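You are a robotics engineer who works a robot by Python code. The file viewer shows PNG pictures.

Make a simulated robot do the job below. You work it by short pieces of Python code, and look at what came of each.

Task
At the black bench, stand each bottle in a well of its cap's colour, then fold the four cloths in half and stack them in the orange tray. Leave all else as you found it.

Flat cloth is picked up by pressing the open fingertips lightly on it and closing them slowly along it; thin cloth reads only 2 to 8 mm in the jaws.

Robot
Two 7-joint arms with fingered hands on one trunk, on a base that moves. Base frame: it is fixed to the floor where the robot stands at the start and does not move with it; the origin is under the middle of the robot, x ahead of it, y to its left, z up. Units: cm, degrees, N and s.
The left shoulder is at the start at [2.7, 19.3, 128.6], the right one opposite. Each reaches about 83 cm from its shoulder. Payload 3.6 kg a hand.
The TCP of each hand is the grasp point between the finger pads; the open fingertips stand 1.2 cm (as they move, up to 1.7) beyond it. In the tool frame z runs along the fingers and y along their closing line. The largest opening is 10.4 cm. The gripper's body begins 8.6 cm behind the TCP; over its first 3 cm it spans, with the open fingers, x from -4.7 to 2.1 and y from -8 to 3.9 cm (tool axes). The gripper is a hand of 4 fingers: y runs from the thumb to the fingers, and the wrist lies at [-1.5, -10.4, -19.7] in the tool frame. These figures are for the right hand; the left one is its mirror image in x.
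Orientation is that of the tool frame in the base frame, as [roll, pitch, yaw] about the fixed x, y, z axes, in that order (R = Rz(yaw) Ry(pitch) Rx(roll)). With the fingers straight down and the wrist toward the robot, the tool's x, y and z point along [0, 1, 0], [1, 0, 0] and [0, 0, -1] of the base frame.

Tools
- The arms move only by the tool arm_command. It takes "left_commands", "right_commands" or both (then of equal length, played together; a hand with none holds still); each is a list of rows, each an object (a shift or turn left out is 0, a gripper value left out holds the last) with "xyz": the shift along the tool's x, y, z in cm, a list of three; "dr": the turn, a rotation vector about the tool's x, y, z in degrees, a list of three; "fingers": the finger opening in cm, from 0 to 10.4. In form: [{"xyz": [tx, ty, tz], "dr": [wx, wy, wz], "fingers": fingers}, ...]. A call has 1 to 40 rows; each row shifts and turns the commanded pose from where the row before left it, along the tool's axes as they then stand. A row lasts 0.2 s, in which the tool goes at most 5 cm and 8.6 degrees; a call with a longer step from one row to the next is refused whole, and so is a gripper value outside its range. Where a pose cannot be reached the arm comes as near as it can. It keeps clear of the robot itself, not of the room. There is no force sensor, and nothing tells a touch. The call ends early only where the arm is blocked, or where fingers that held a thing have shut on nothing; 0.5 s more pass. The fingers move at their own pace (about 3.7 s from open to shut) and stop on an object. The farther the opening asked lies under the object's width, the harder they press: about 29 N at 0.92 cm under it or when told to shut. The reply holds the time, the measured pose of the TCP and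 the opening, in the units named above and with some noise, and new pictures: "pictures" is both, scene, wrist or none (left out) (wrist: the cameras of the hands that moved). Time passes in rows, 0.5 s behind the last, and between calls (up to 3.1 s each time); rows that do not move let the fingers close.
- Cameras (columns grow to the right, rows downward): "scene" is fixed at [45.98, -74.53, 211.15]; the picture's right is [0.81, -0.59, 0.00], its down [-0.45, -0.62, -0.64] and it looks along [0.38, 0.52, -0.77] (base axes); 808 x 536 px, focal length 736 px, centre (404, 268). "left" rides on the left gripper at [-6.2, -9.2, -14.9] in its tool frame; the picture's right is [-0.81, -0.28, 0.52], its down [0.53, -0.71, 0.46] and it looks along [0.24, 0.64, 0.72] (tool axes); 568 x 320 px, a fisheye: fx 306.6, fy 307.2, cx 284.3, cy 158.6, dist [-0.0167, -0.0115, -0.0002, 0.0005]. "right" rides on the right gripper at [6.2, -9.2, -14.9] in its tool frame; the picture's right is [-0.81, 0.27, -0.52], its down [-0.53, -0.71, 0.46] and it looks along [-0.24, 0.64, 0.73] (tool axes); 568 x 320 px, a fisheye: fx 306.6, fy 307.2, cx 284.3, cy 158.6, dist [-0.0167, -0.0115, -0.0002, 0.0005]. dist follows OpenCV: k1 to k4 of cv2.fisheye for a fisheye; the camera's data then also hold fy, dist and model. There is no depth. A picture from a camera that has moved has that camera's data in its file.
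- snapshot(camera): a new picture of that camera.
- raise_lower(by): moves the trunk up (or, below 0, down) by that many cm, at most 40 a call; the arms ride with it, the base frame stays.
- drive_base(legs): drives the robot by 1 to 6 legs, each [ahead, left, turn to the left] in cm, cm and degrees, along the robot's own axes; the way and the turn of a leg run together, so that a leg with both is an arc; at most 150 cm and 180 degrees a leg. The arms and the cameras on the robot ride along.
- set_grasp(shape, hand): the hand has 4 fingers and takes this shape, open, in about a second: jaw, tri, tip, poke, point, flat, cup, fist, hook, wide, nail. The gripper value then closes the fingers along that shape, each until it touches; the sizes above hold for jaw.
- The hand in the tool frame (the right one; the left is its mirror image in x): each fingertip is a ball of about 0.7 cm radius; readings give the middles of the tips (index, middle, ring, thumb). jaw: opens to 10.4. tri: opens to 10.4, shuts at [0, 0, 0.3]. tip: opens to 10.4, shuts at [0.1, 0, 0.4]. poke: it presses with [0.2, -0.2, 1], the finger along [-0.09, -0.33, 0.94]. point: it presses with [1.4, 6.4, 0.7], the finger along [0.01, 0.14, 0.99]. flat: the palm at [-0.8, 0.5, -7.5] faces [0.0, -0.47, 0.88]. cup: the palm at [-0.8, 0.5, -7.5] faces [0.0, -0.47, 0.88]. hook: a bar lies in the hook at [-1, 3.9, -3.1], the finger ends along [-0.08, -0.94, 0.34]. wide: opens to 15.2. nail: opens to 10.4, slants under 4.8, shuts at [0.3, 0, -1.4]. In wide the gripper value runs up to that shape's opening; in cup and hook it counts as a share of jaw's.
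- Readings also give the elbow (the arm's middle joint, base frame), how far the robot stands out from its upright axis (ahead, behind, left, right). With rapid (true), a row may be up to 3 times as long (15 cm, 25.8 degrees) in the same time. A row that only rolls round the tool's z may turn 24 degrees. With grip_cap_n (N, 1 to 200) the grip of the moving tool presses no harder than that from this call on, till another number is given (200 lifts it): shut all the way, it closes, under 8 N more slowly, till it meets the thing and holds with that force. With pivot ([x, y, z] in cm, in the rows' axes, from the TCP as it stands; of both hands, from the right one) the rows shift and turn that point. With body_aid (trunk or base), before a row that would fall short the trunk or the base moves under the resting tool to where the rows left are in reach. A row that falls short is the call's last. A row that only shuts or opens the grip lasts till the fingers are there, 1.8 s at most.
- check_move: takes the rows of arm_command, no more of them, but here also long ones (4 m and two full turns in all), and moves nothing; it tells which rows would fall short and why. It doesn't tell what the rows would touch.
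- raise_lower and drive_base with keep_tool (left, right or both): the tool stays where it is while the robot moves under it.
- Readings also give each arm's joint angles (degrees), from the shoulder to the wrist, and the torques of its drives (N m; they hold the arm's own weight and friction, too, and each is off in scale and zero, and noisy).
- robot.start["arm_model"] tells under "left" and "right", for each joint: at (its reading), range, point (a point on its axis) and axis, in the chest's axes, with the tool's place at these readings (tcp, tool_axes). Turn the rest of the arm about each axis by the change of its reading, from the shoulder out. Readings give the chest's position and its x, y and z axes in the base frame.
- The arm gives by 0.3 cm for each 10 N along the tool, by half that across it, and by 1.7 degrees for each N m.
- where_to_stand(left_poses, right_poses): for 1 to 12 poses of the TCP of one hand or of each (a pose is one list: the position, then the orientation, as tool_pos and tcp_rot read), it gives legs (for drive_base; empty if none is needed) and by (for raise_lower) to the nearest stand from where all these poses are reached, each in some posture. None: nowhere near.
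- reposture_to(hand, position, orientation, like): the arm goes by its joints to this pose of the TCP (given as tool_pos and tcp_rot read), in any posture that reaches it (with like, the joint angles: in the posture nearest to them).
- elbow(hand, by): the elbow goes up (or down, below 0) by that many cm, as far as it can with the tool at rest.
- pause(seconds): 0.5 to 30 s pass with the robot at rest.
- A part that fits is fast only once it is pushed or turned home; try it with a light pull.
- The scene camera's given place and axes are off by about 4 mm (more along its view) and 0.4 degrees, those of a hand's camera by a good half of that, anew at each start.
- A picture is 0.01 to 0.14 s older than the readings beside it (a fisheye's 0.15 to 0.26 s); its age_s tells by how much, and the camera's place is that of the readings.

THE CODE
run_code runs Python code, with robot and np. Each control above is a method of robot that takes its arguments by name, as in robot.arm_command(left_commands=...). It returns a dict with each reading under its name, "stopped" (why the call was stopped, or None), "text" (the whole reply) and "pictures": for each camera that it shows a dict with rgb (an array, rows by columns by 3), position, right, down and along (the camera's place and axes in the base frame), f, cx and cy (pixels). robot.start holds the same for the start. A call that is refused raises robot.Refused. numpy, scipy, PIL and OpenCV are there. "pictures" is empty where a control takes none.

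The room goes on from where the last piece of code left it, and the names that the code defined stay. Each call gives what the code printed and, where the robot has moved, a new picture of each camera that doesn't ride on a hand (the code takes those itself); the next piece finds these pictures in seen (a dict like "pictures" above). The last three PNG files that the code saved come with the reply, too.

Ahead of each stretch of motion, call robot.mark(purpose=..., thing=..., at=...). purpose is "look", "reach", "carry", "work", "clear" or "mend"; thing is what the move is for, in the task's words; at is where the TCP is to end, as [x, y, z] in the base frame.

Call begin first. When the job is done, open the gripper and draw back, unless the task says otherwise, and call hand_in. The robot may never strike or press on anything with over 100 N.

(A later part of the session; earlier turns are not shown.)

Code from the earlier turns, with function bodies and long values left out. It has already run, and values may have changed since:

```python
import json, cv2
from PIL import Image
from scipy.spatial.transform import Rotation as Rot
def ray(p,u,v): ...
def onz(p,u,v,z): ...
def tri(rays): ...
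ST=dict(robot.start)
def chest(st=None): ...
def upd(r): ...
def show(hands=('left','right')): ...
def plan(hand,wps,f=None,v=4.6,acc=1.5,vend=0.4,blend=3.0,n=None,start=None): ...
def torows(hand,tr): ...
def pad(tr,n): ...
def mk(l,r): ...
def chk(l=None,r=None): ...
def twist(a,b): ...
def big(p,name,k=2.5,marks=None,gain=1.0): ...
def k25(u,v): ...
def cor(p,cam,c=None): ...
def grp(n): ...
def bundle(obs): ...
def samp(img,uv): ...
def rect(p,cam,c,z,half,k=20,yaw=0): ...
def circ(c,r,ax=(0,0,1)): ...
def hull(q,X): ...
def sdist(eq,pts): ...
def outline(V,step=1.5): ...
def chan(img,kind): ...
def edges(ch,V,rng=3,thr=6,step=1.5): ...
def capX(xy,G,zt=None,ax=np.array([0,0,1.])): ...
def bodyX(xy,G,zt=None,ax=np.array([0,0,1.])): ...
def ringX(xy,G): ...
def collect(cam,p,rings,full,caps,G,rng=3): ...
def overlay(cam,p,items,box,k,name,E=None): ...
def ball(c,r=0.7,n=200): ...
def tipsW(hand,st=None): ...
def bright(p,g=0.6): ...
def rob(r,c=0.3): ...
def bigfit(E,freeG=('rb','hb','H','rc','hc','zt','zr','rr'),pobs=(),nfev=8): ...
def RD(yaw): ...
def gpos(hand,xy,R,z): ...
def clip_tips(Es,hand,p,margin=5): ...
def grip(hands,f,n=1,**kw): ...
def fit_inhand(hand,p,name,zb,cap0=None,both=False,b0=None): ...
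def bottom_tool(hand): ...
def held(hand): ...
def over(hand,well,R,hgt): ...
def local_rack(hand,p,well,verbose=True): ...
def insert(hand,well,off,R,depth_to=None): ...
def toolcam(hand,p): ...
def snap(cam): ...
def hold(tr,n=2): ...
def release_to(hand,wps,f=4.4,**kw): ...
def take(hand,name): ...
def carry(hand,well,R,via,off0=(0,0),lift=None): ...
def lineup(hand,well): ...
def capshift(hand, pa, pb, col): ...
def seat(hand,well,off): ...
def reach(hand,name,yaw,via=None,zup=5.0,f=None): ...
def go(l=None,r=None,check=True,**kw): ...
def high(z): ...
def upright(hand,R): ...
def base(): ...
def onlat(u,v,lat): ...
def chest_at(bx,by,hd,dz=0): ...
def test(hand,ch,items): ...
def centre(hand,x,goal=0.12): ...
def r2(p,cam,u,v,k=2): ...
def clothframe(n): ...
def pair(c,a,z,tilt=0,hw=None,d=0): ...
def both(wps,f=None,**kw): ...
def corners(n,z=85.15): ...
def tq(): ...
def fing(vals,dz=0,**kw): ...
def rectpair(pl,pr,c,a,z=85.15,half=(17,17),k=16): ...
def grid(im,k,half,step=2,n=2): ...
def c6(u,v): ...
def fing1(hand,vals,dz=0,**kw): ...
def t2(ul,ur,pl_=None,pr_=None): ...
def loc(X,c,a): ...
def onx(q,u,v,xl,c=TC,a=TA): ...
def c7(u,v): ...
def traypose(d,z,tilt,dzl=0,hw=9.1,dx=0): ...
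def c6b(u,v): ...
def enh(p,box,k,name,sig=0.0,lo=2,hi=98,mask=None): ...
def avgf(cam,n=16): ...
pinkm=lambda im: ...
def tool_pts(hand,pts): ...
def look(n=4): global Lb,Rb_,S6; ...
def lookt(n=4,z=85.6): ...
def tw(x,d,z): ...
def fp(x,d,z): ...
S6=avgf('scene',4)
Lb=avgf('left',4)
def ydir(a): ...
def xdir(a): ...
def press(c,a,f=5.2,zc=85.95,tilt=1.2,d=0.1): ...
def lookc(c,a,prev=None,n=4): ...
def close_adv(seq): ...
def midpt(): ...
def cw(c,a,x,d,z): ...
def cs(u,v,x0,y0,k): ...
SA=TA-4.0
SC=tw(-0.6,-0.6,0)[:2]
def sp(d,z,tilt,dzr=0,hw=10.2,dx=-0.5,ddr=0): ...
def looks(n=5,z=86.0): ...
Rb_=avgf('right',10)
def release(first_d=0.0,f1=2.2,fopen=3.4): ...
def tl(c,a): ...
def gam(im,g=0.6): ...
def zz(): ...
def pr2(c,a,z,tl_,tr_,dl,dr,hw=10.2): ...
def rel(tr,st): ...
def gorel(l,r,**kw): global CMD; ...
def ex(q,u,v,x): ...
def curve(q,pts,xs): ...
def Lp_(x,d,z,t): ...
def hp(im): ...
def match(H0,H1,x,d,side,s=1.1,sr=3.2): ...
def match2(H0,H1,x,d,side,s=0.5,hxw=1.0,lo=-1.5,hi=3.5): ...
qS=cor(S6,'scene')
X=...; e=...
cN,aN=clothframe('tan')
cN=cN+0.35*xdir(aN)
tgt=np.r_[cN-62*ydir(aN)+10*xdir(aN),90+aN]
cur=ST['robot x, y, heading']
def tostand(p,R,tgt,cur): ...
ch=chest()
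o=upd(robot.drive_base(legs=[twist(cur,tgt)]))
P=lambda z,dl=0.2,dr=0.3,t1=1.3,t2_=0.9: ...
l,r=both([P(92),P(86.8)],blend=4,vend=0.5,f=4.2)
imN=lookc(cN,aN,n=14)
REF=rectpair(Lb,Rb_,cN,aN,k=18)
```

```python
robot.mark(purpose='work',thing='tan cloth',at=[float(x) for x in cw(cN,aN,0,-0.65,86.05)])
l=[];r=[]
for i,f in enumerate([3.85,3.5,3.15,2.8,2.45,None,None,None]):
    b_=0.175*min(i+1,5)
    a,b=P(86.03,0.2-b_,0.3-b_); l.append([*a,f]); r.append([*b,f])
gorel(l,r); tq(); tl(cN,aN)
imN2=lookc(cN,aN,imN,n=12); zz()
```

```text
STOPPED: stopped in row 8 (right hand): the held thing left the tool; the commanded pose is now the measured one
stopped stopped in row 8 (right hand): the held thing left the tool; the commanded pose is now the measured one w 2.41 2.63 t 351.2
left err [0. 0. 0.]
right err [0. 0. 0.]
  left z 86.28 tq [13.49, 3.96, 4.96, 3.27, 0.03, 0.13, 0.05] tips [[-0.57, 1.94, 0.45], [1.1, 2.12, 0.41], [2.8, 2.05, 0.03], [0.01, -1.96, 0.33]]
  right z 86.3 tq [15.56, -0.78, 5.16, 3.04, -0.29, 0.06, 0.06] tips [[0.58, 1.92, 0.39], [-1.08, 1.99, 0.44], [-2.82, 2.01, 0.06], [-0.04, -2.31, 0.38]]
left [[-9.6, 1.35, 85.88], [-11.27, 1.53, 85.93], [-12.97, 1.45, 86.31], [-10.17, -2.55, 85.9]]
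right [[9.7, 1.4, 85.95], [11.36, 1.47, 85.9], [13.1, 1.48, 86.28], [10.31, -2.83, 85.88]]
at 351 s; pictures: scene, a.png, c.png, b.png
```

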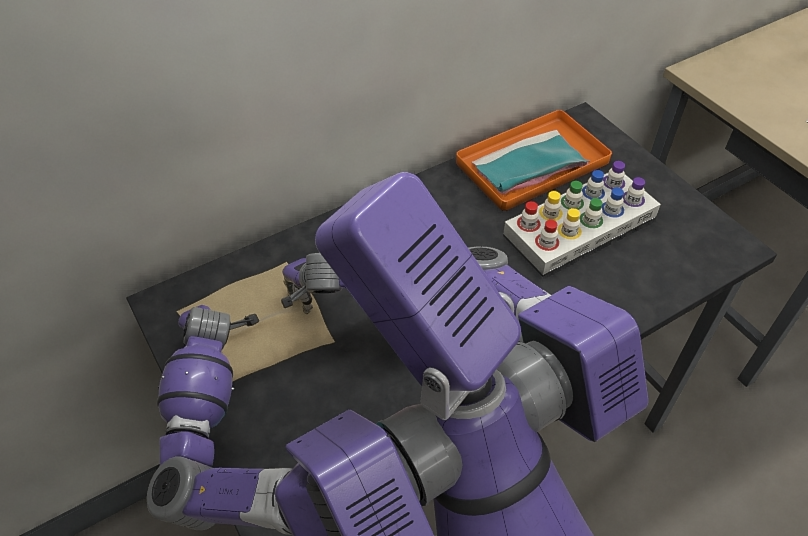

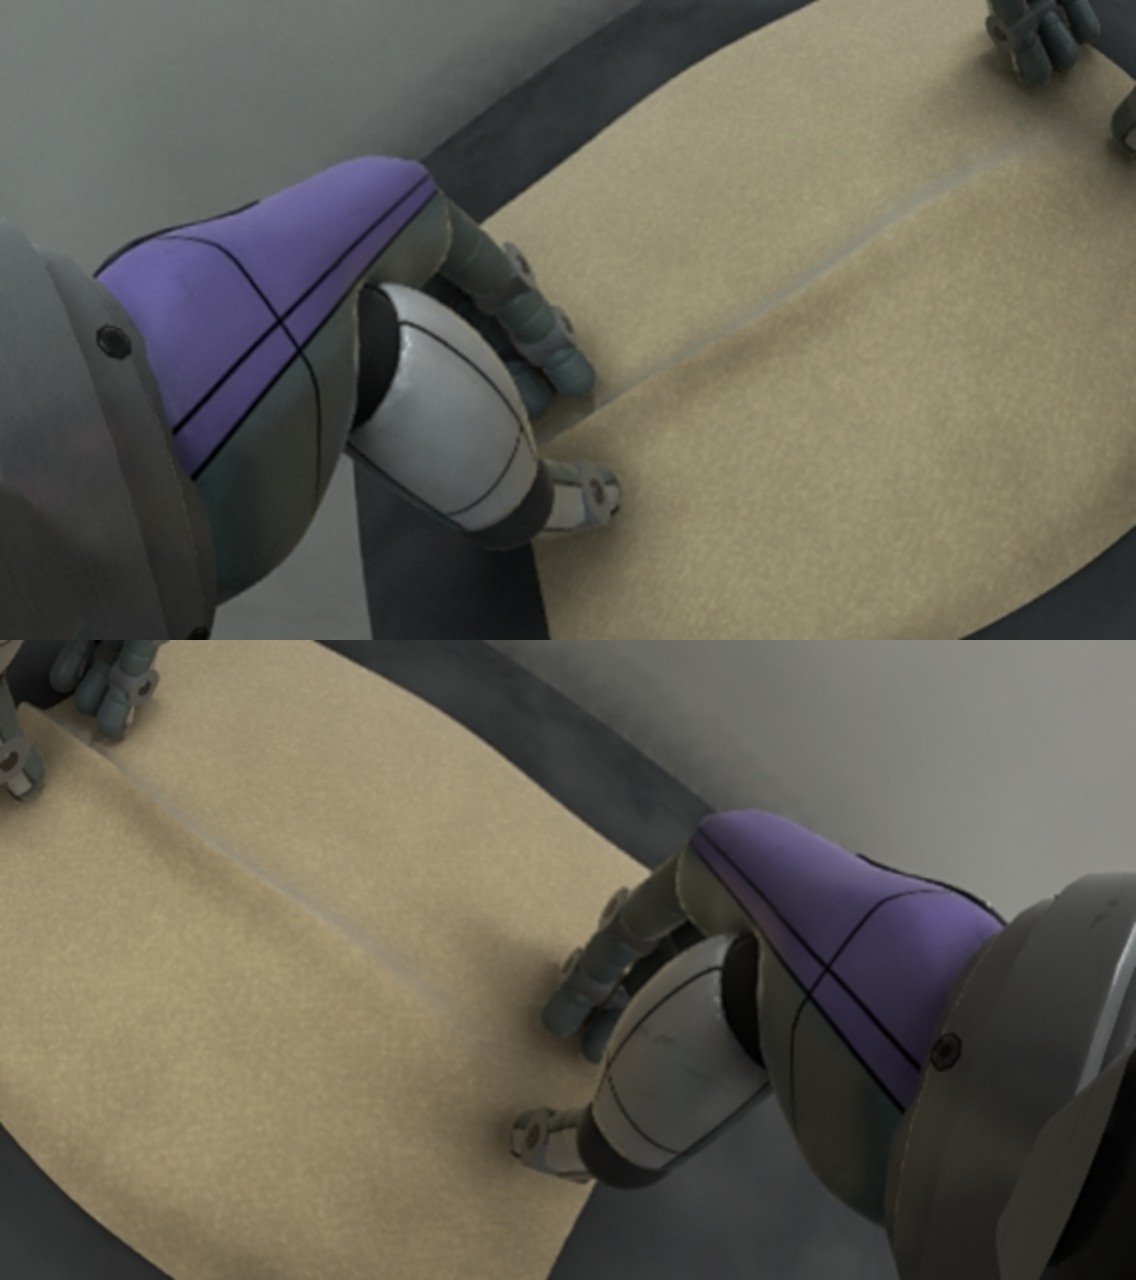

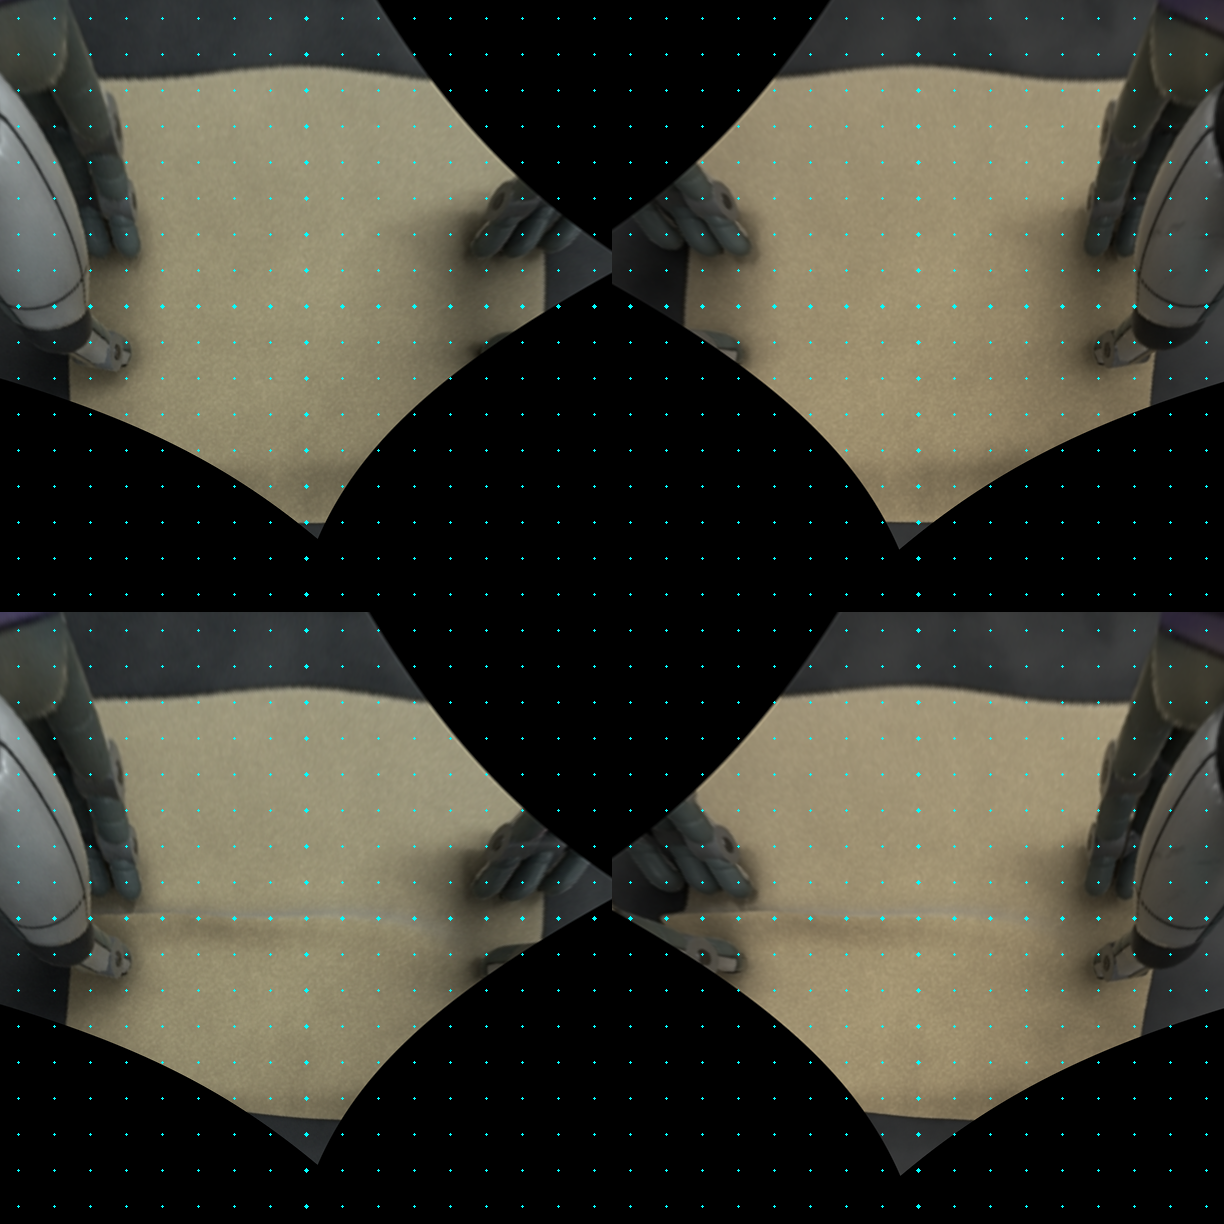

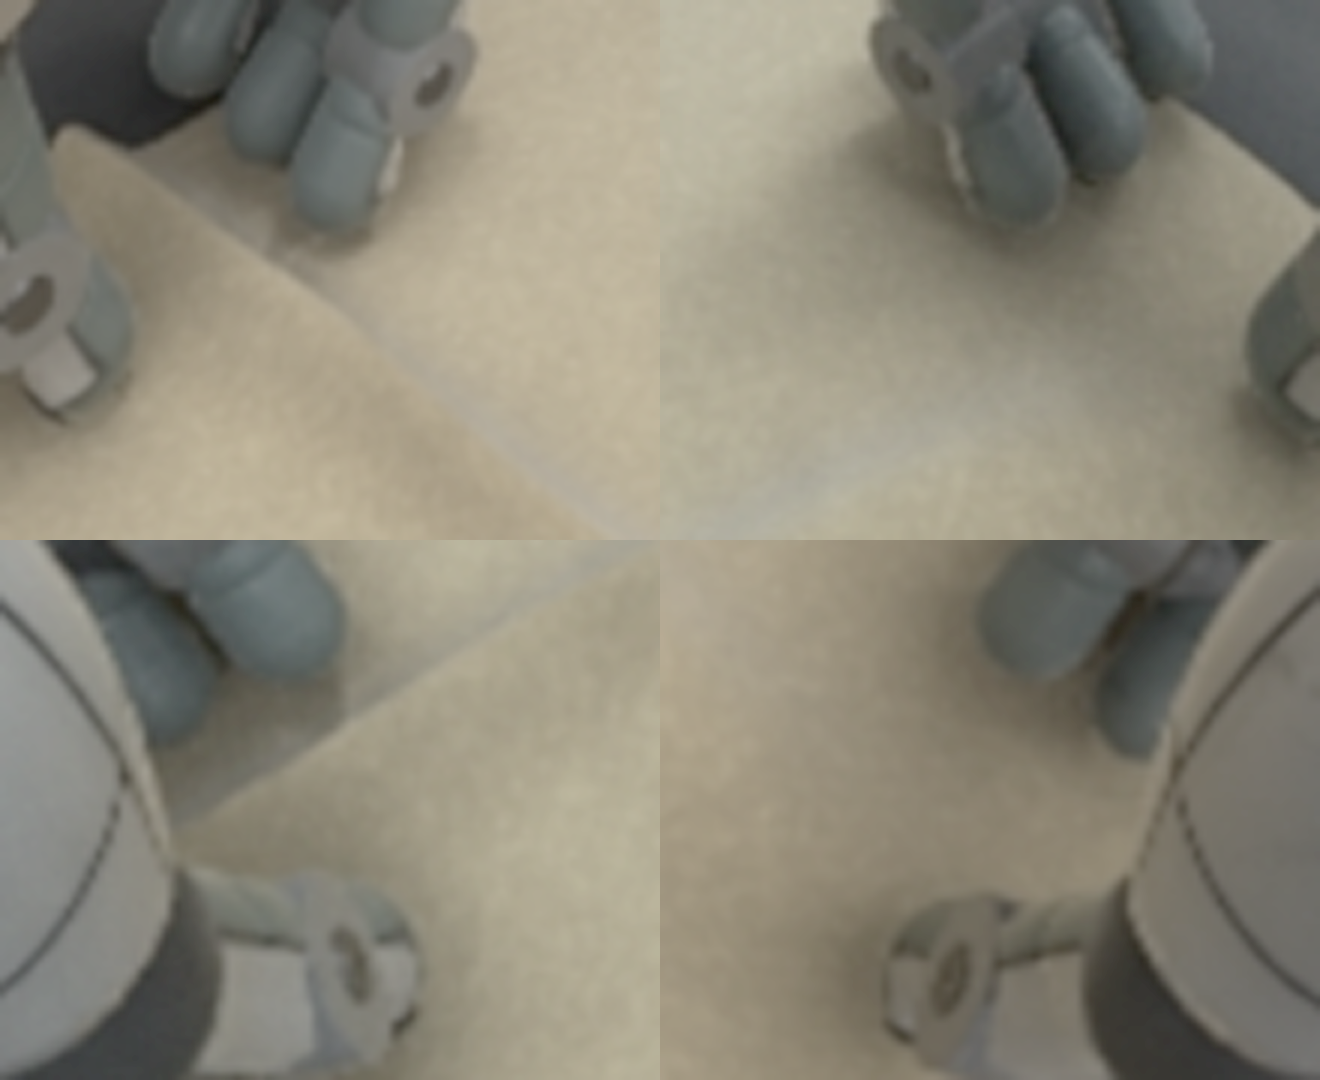

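```python
def hp2(im):
    g=im.astype(np.float32).sum(2); a=cv2.GaussianBlur(g,(0,0),0.8); b=cv2.GaussianBlur(g,(0,0),4); return np.clip((a-b)/(b+5),-.04,.04)
def field(REF,c,a,xs,ds,lo=-3,hi=3,thr=0.5):
    H0=hp2(REF); H1=hp2(rectpair(Lb,Rb_,c,a,k=18))
    for x in xs:
        s=f'x {x}: '
        for d in ds:
            res=[]
            for side in(0,1):
                k=18; cx=int(round(306+x*k))+612*side; cy=int(round(306-d*k)); h=8; hx=16; Rx=22; U=int(hi*k); D=int(lo*k)
                T=H0[cy-h:cy+h+1,cx-hx:cx+hx+1]; I=H1[cy-h-U:cy+h-D+1,cx-hx-Rx:cx+hx+Rx+1]
                if T.std()<1e-4: continue
                m=cv2.matchTemplate(I,T,cv2.TM_CCOEFF_NORMED); iy,ix=np.unravel_index(m.argmax(),m.shape); res.append((m.max(),(ix-Rx)/k,-(iy-U)/k))
            if res:
                b=max(res)
                if b[0]>thr: s+=f'[{d}: {b[2]:+.1f} ({b[1]:+.1f})] '
        print(s)
look(16); field(REF,cN,aN,(-8,-5,0,5,8),(-7,-4,-3,-2,-1,0,1,2,3,5,8))
qL=cor(Lb,'left'); qR=cor(Rb_,'right')
print('left edge',[np.round(onx(qR,(u+.5)/6-.5,10+(v+.5)/6-.5,-12.85,cN,aN),2) for u,v in[(55,150),(68,127),(135,150),(210,110)]])
print('right edge',[np.round(onx(qL,458+(u-660+.5)/6-.5,5+(v+.5)/6-.5,13.15,cN,aN),2) for u,v in[(1170,100),(1240,148),(1315,205)]])
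```

```text
x -8: [-7: -1.3 (-0.2)] [-4: -0.2 (-0.7)] [-3: +1.4 (-0.1)] [-2: +1.6 (-0.2)] [1: +2.9 (-0.3)] [2: -0.3 (+0.1)] [3: -0.3 (+0.1)] [5: -0.3 (+0.1)] [8: -0.4 (+0.1)] 
x -5: [-7: -1.0 (+0.2)] [-4: +1.4 (-0.1)] [-3: +1.4 (-0.1)] [-2: +1.4 (-0.1)] [1: -0.3 (+0.0)] [2: -0.3 (+0.0)] [3: -0.3 (+0.1)] [5: -0.3 (+0.1)] [8: -0.4 (+0.1)] 
x 0: [-7: +0.9 (-0.4)] [-4: +0.9 (-0.2)] [-3: +0.9 (-0.1)] [-2: +1.0 (-0.2)] [1: -0.3 (+0.1)] [2: -0.3 (+0.0)] [3: -0.4 (+0.1)] [5: -0.4 (+0.1)] [8: -0.4 (+0.1)] 
x 5: [-7: -0.8 (-0.1)] [-4: +0.3 (-0.2)] [-3: +0.3 (-0.1)] [-2: +0.4 (+0.0)] [-1: +0.3 (+0.1)] [1: -0.3 (+0.0)] [2: -0.4 (+0.0)] [3: -0.4 (+0.1)] [5: -0.5 (+0.1)] [8: -0.5 (+0.1)] 
x 8: [-7: -0.5 (+0.7)] [-4: -2.6 (+1.2)] [-3: -1.0 (-0.3)] [-2: -0.2 (-0.1)] [0: -0.4 (+0.0)] [1: -0.5 (+0.0)] [2: -0.5 (+0.0)] [3: -0.6 (+0.1)] [5: -1.3 (+0.1)] [8: -0.6 (+0.1)] 
left edge [array([-12.85,  -0.97,  86.19]), array([-12.85,  -0.74,  86.39]), array([-12.85,   0.35,  85.26]), array([-12.85,   1.7 ,  85.02])]
right edge [array([13.15,  1.39, 85.14]), array([13.15,  0.17, 85.17]), array([13.15, -1.11, 85.16])]
at 351 s; pictures: a.png
```

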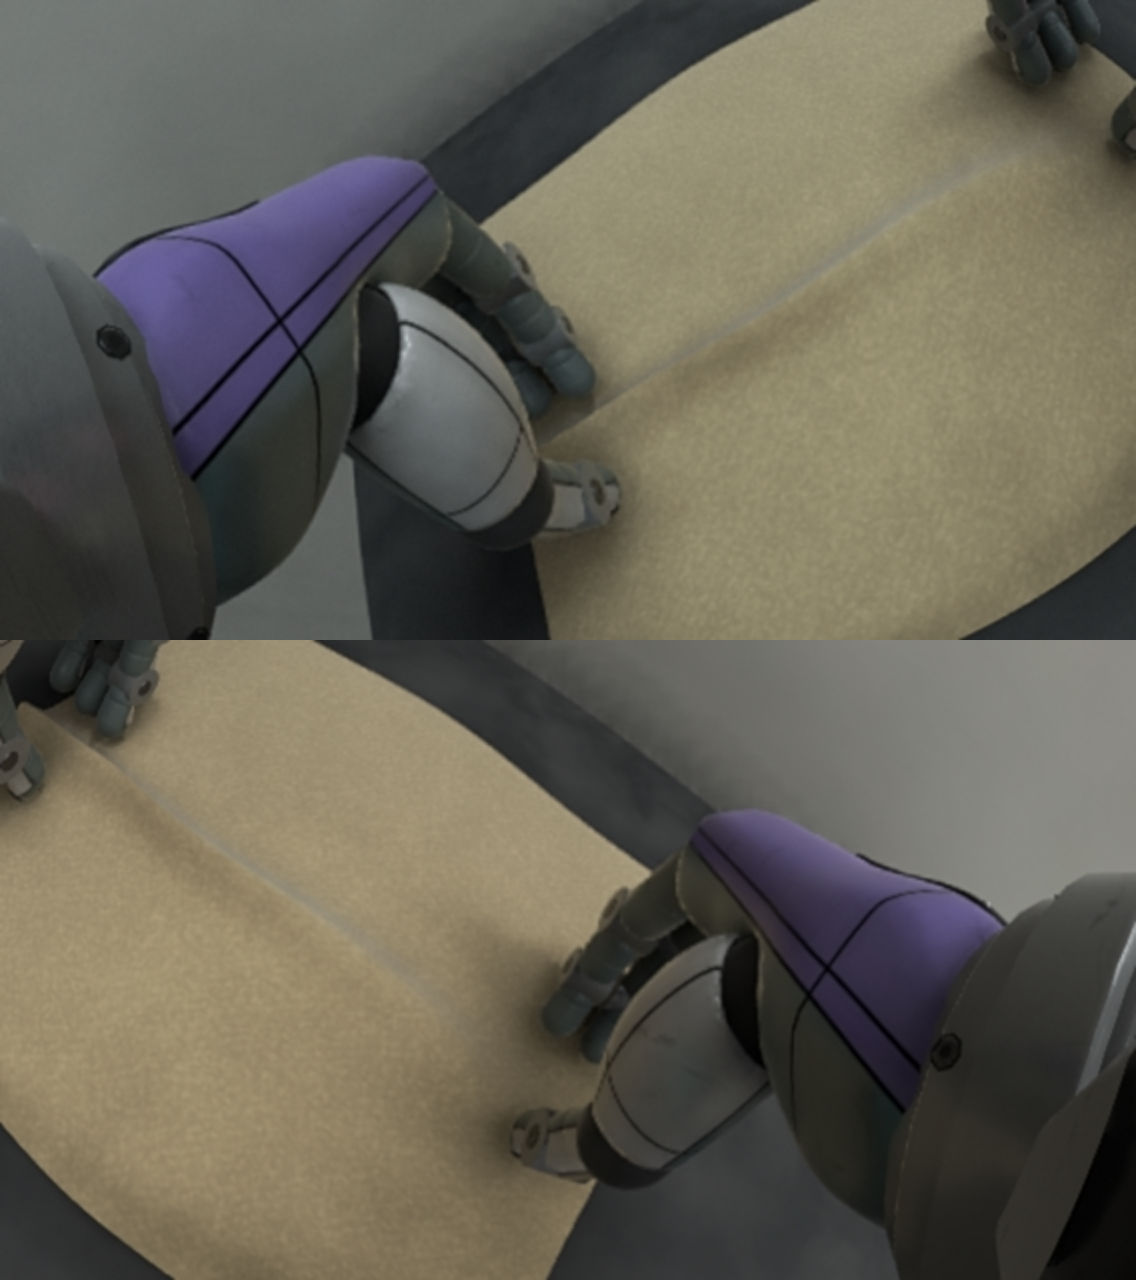

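```python
robot.mark(purpose='work',thing='tan cloth',at=[float(x) for x in cw(cN,aN,0,0.3,86.2)])
Ls=[(86.34,-0.6,1.5,None),(86.34,-0.6,1.5,2.0),(86.34,-0.6,1.5,1.6),(86.32,-0.6,1.5,1.2),(86.25,-0.6,1.5,0.8),(86.2,-0.6,1.5,0.0),(86.2,-0.6,1.5,None),(86.2,-0.6,1.5,None),(86.2,-0.6,1.5,None),(86.2,-0.6,1.5,None)]
Rs=[(86.25,-0.6,3,None),(86.18,-0.6,3.5,None),(86.18,-0.15,3.5,None),(86.18,0.3,3.5,None),(86.18,0.75,3.5,None),(86.18,1.15,3.5,None),(86.18,1.15,3.5,None),(86.18,1.15,3.5,None),(86.18,1.15,3.5,None),(86.18,1.15,3.5,None)]
l=[[*pair(cN,aN,z,t,d=d)[0],f] for z,d,t,f in Ls]; r=[[*pair(cN,aN,z,t,d=d)[1],f] for z,d,t,f in Rs]
gorel(l,r); tq(); tl(cN,aN)
imN3=lookc(cN,aN,imN2[612:],n=14); zz(); field(REF,cN,aN,(-7,0,5,8),(-4,-3,-2,-1,0,1,2,3,5,8))
```

```text
stopped None w 0.0 2.41 t 353.8
left err [-0.01 -0.03  0.13]
right err [-0.06 -0.01  0.09]
  left z 86.33 tq [12.66, 4.25, 4.97, 3.54, -0.03, 0.08, 0.07] tips [[-0.74, 0.54, 0.52], [1.12, 0.31, 0.42], [2.8, -0.06, 0.03], [-0.1, -0.65, 0.36]]
  right z 86.27 tq [14.61, -0.51, 4.8, 2.74, -0.6, 0.1, 0.14] tips [[0.66, 1.89, 0.41], [-1.08, 1.99, 0.44], [-2.82, 2.01, 0.06], [0.11, -1.5, 0.24]]
left [[-9.47, -0.08, 85.82], [-11.33, -0.31, 85.92], [-13.0, -0.7, 86.31], [-10.1, -1.27, 85.95]]
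right [[9.48, 3.05, 85.97], [11.22, 3.15, 85.95], [12.96, 3.15, 86.32], [10.03, -0.35, 85.94]]
x -7: [-4: +1.7 (-0.1)] [-3: +1.6 (+0.0)] [-2: +1.7 (-0.1)] [2: -1.1 (+0.1)] [3: -1.2 (+0.2)] [5: -1.3 (+0.2)] [8: -1.3 (+0.1)] 
x 0: [-4: +1.4 (-0.1)] [-3: +1.4 (-0.1)] [-2: +1.7 (-0.3)] [2: -0.8 (+0.0)] [3: -0.7 (+0.0)] [5: -0.6 (-0.1)] [8: -0.8 (-0.1)] 
x 5: [-4: +1.2 (-0.2)] [-3: +1.3 (-0.2)] [-2: +1.4 (-0.1)] [-1: +1.4 (+0.1)] [1: +2.5 (-0.1)] [3: -0.6 (+0.0)] [5: -0.7 (-0.1)] [8: -0.8 (-0.1)] 
x 8: [-4: -0.7 (+0.2)] [-3: -0.3 (+0.7)] [-2: +1.3 (-0.2)] [3: +0.5 (-0.1)] [5: +0.1 (-0.2)] [8: -0.7 (-0.1)]
at 354 s; pictures: scene, a.png, c.png, b.png
```

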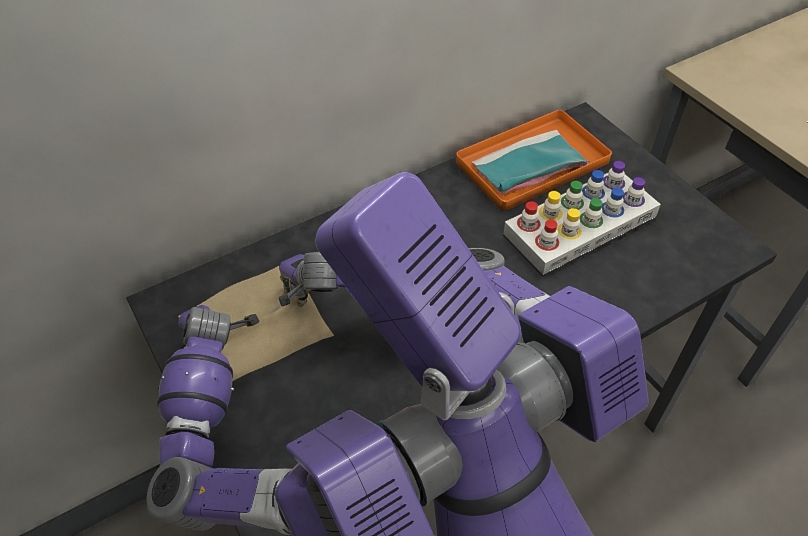

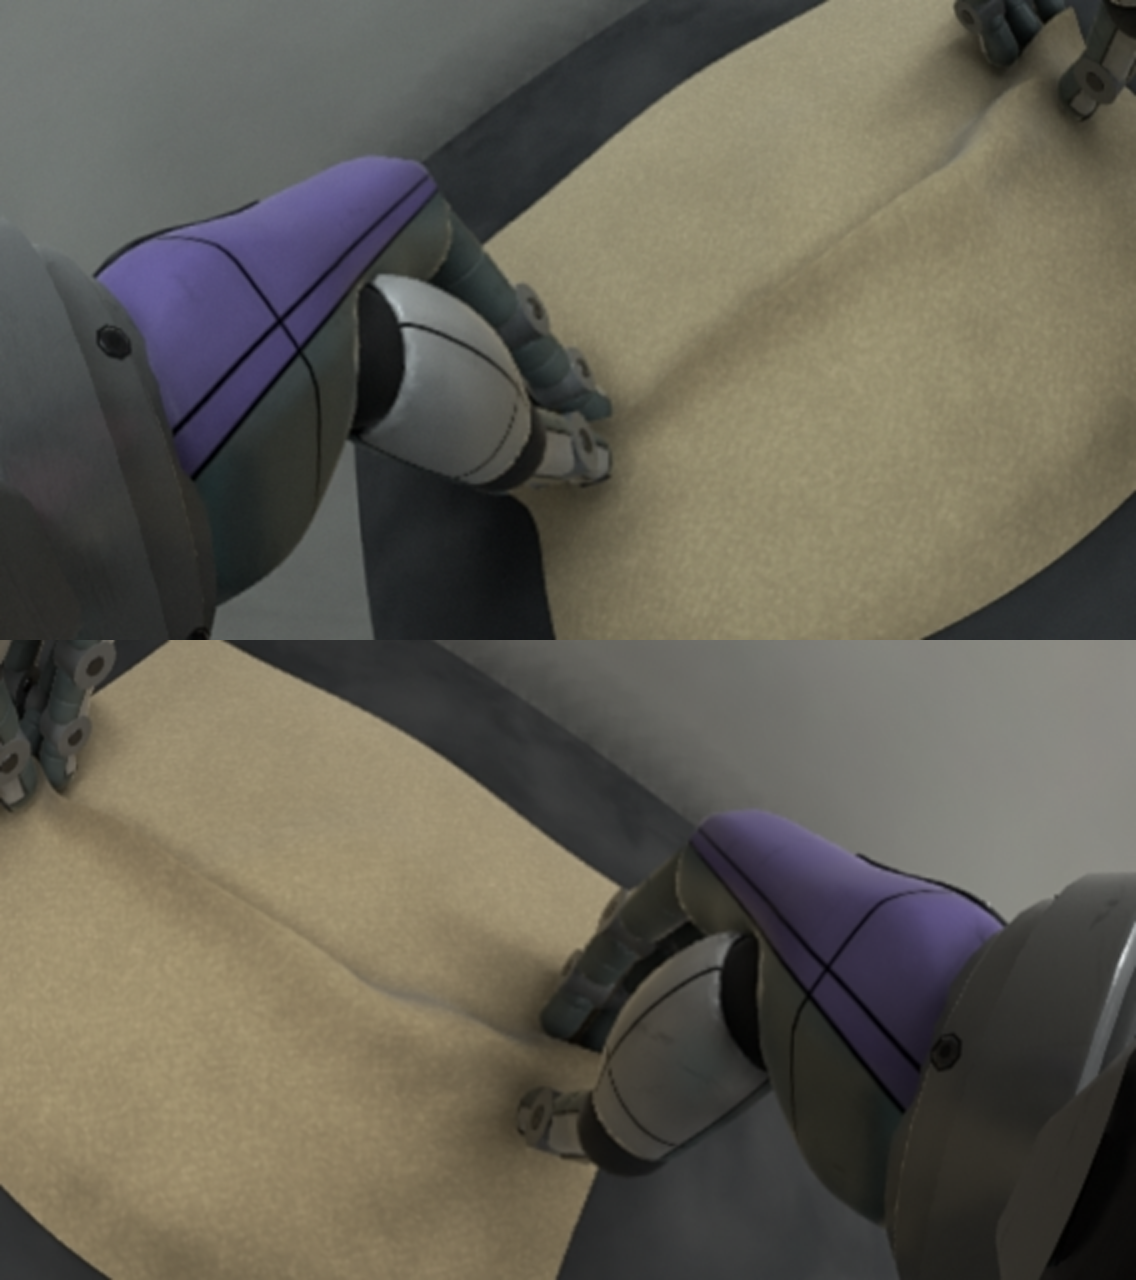

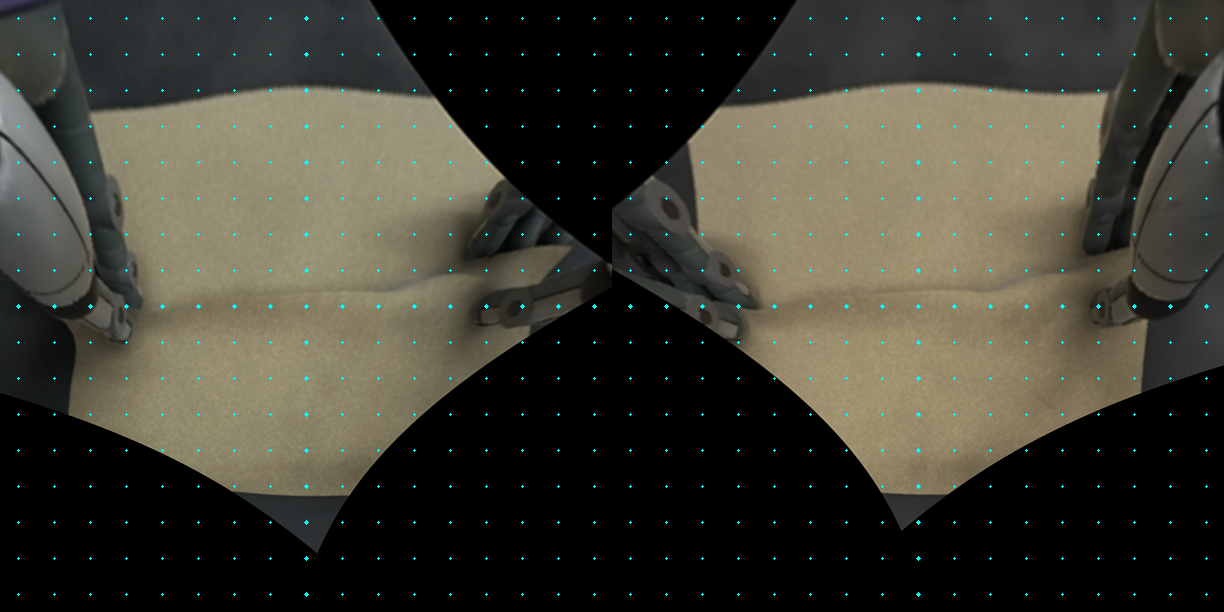

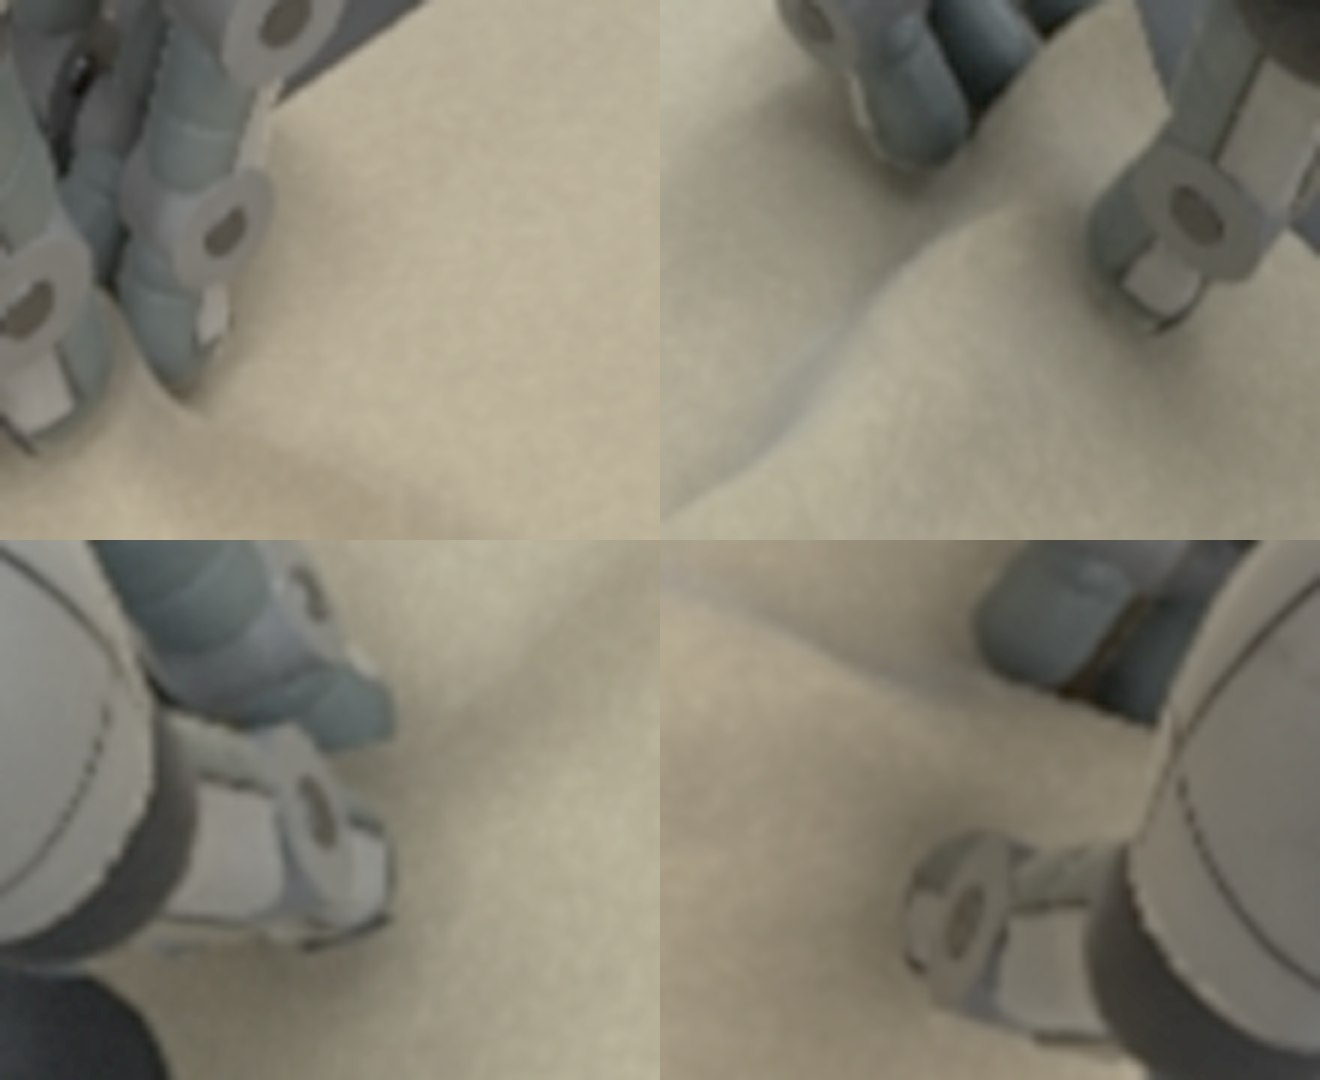

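```python
look(20); qL=cor(Lb,'left'); qR=cor(Rb_,'right')
for x in(12.4,12.7): print('right edge',[np.round(onx(qL,(u+.5)/2-.5,(v+.5)/2-.5,x,cN,aN),2) for u,v in[(1073,9),(1080,30),(1085,45),(1134,93)]])
for z in(86.0,86.5,87):
    print(z,'L',[np.round(loc(onz(qL,u/2,v/2,z),cN,aN)[:2],1).tolist() for u,v in[(900,195),(945,165),(975,120),(1005,92),(1020,58),(1045,28),(1073,9)]])
    print(z,'R',[np.round(loc(onz(qR,u/2,(v-640)/2,z),cN,aN)[:2],1).tolist() for u,v in[(340,960),(385,990),(450,1010),(510,1035),(560,1040),(600,1052)]])
a=cv2.resize(Lb['rgb'][0:110,440:568],None,fx=7,fy=7,interpolation=cv2.INTER_CUBIC); b=cv2.resize(Rb_['rgb'][160:270,185:313],None,fx=7,fy=7,interpolation=cv2.INTER_CUBIC)
Image.fromarray(np.clip((np.vstack([a,b]).astype(float)-40)*2,0,255).astype(np.uint8)).save('b.png')
field(REF,cN,aN,(6.5,7.5,8.3),(-2,-1.5,-1,-0.5,0,0.5,1,1.5,2,2.5,3,4,5,6),thr=0.45)
```

```text
right edge [array([12.4 ,  1.49, 87.03]), array([12.4 ,  1.17, 86.27]), array([12.4 ,  0.92, 85.73]), array([12.4 , -1.59, 85.21])]
right edge [array([12.7 ,  1.7 , 86.78]), array([12.7 ,  1.37, 86.01]), array([12.7 ,  1.12, 85.46]), array([12.7 , -1.43, 84.93])]
86.0 L [[1.9, 0.2], [3.7, 0.1], [5.8, 0.9], [7.6, 1.1], [9.4, 1.9], [11.6, 2.4], [13.6, 2.3]]
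86.0 R [[2.7, 0.4], [4.2, 0.4], [6.2, 1.0], [8.2, 1.4], [9.8, 2.2], [11.3, 2.6]]
86.5 L [[1.7, -0.2], [3.4, -0.2], [5.5, 0.5], [7.2, 0.7], [8.9, 1.5], [11.1, 1.9], [13.0, 1.9]]
86.5 R [[2.7, 0.1], [4.2, 0.0], [6.1, 0.6], [8.1, 1.0], [9.6, 1.8], [11.1, 2.2]]
87 L [[1.5, -0.5], [3.2, -0.6], [5.1, 0.1], [6.8, 0.3], [8.5, 1.1], [10.5, 1.5], [12.4, 1.5]]
87 R [[2.8, -0.3], [4.2, -0.3], [6.1, 0.3], [7.9, 0.6], [9.4, 1.4], [10.8, 1.8]]
x 6.5: [-2: +1.3 (-0.1)] [-1.5: +1.2 (+0.0)] [-1: +1.4 (+0.1)] [-0.5: +1.4 (+0.2)] [0.5: +1.8 (-0.5)] [2: -0.4 (-0.1)] [3: -0.7 (-0.1)] [4: -0.6 (+0.0)] [5: -0.7 (-0.1)] [6: -0.7 (-0.1)] 
x 7.5: [-2: +1.2 (-0.2)] [-1.5: +1.2 (-0.1)] [-0.5: +1.5 (+0.2)] [4: -0.6 (+0.0)] [5: -0.6 (-0.1)] [6: -0.7 (-0.1)] 
x 8.3: [-2: -2.1 (-0.4)] [-1.5: +1.3 (-0.1)] [-0.5: +1.5 (+0.2)] [0: -2.3 (-0.1)] [1: -1.5 (+0.7)] [1.5: -0.9 (+1.2)] [2: -1.4 (+0.4)] [2.5: +0.9 (-0.2)] [3: +0.1 (-0.3)] [4: -0.7 (-0.2)] [5: +0.1 (-0.3)] [6: +2.7 (+0.8)]
at 354 s; pictures: a.png, b.png
```

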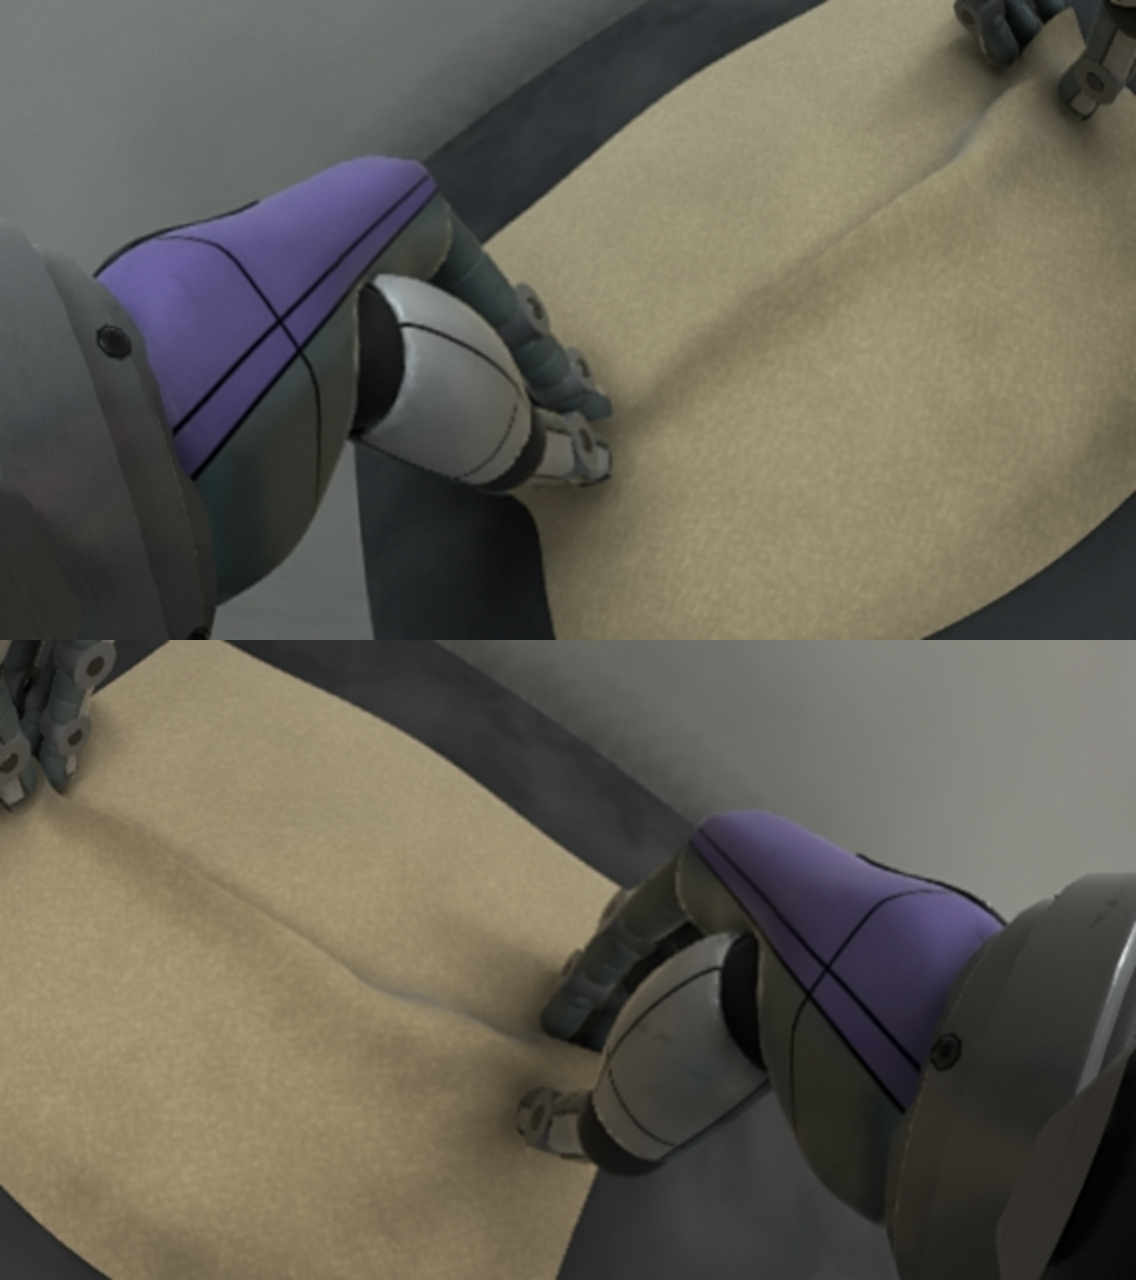

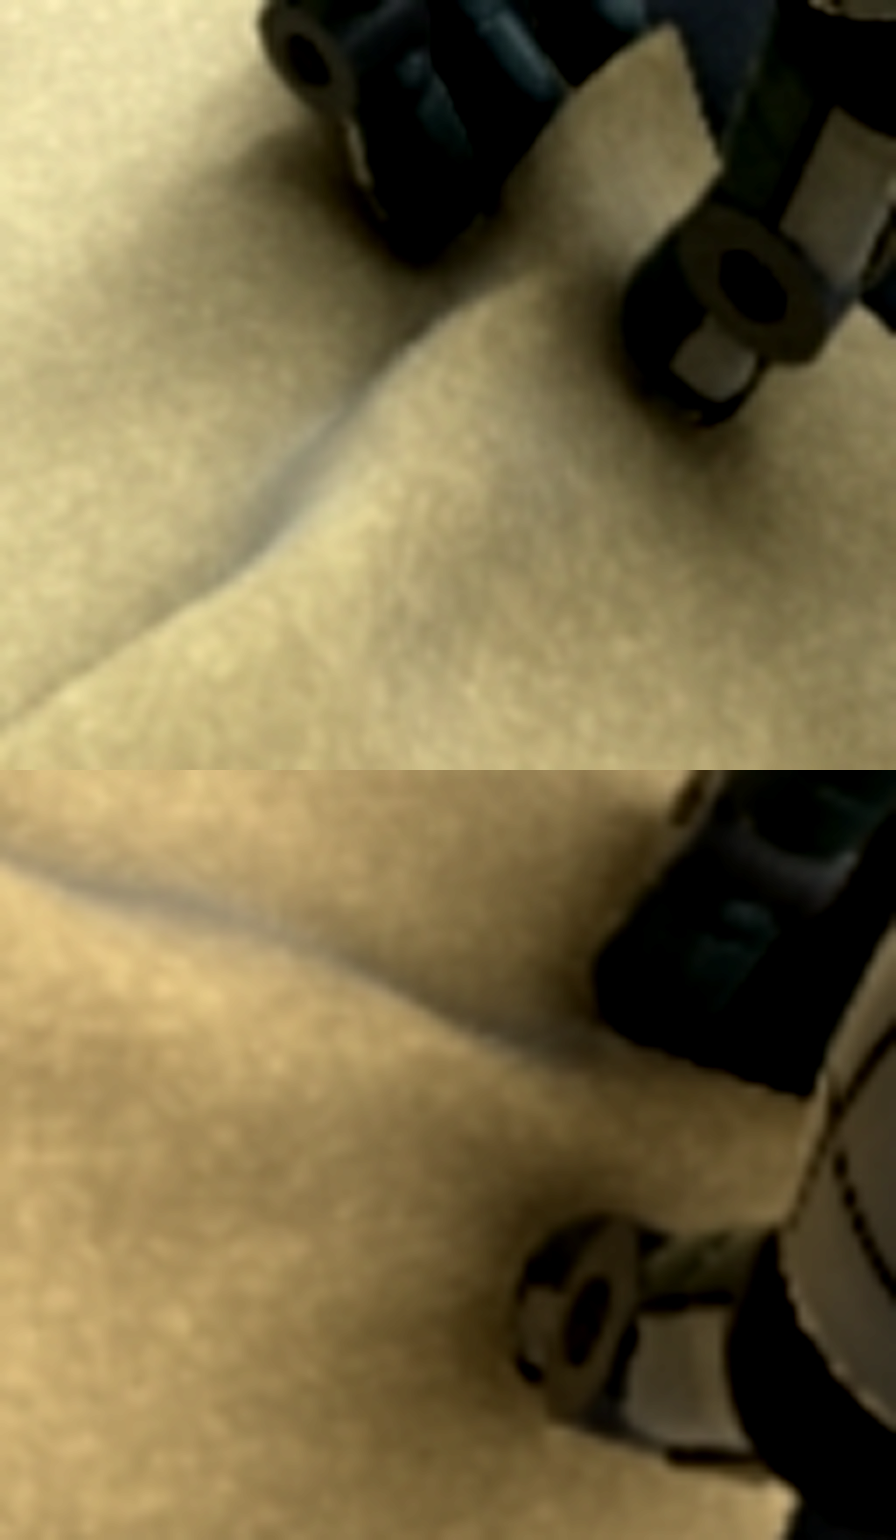

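```python
robot.mark(purpose='work',thing='tan cloth',at=[float(x) for x in cw(cN,aN,8.4,0.65,86.2)])
def Rp_(x,d,z,t): return pair(cN+(x-10.2)*xdir(aN),aN,z,t,d=d)[1]
Rs=[(10.1,1.1,86.42,2.5,None),(9.5,1.0,86.42,2,None),(8.9,0.85,86.42,1.5,None),(8.45,0.7,86.38,1.5,None),(8.4,0.65,86.34,1.5,2.0),(8.4,0.65,86.34,1.5,1.6),(8.4,0.65,86.32,1.5,1.2),(8.4,0.65,86.25,1.5,0.8),(8.4,0.65,86.2,1.5,0.0)]+[(8.4,0.65,86.2,1.5,None)]*4
r=[[*Rp_(x,d,z,t),f] for x,d,z,t,f in Rs]
gorel(None,r); tq(); tl(cN,aN)
imN4=lookc(cN,aN,imN3[612:],n=10); zz()
```

```text
stopped None w 0.0 0.64 t 357.2
left err [ 0.01 -0.06  0.14]
right err [ 0.02  0.02 -0.01]
  left z 86.34 tq [12.97, 3.86, 4.94, 2.95, -0.19, 0.21, 0.07] tips [[-0.74, 0.54, 0.52], [1.12, 0.31, 0.42], [2.8, -0.06, 0.03], [0.0, -0.68, 0.42]]
  right z 86.19 tq [15.6, -0.62, 5.08, 3.98, -0.4, 0.32, 0.25] tips [[0.55, 1.1, 0.41], [-1.08, 0.92, 0.29], [-2.78, 0.6, 0.1], [0.08, -0.31, 0.1]]
left [[-9.45, -0.11, 85.83], [-11.3, -0.34, 85.93], [-12.98, -0.72, 86.32], [-10.18, -1.33, 85.9]]
right [[7.87, 1.78, 85.81], [9.5, 1.59, 85.93], [11.2, 1.26, 86.11], [8.34, 0.36, 86.08]]
at 357 s; pictures: scene, a.png, c.png, b.png
```

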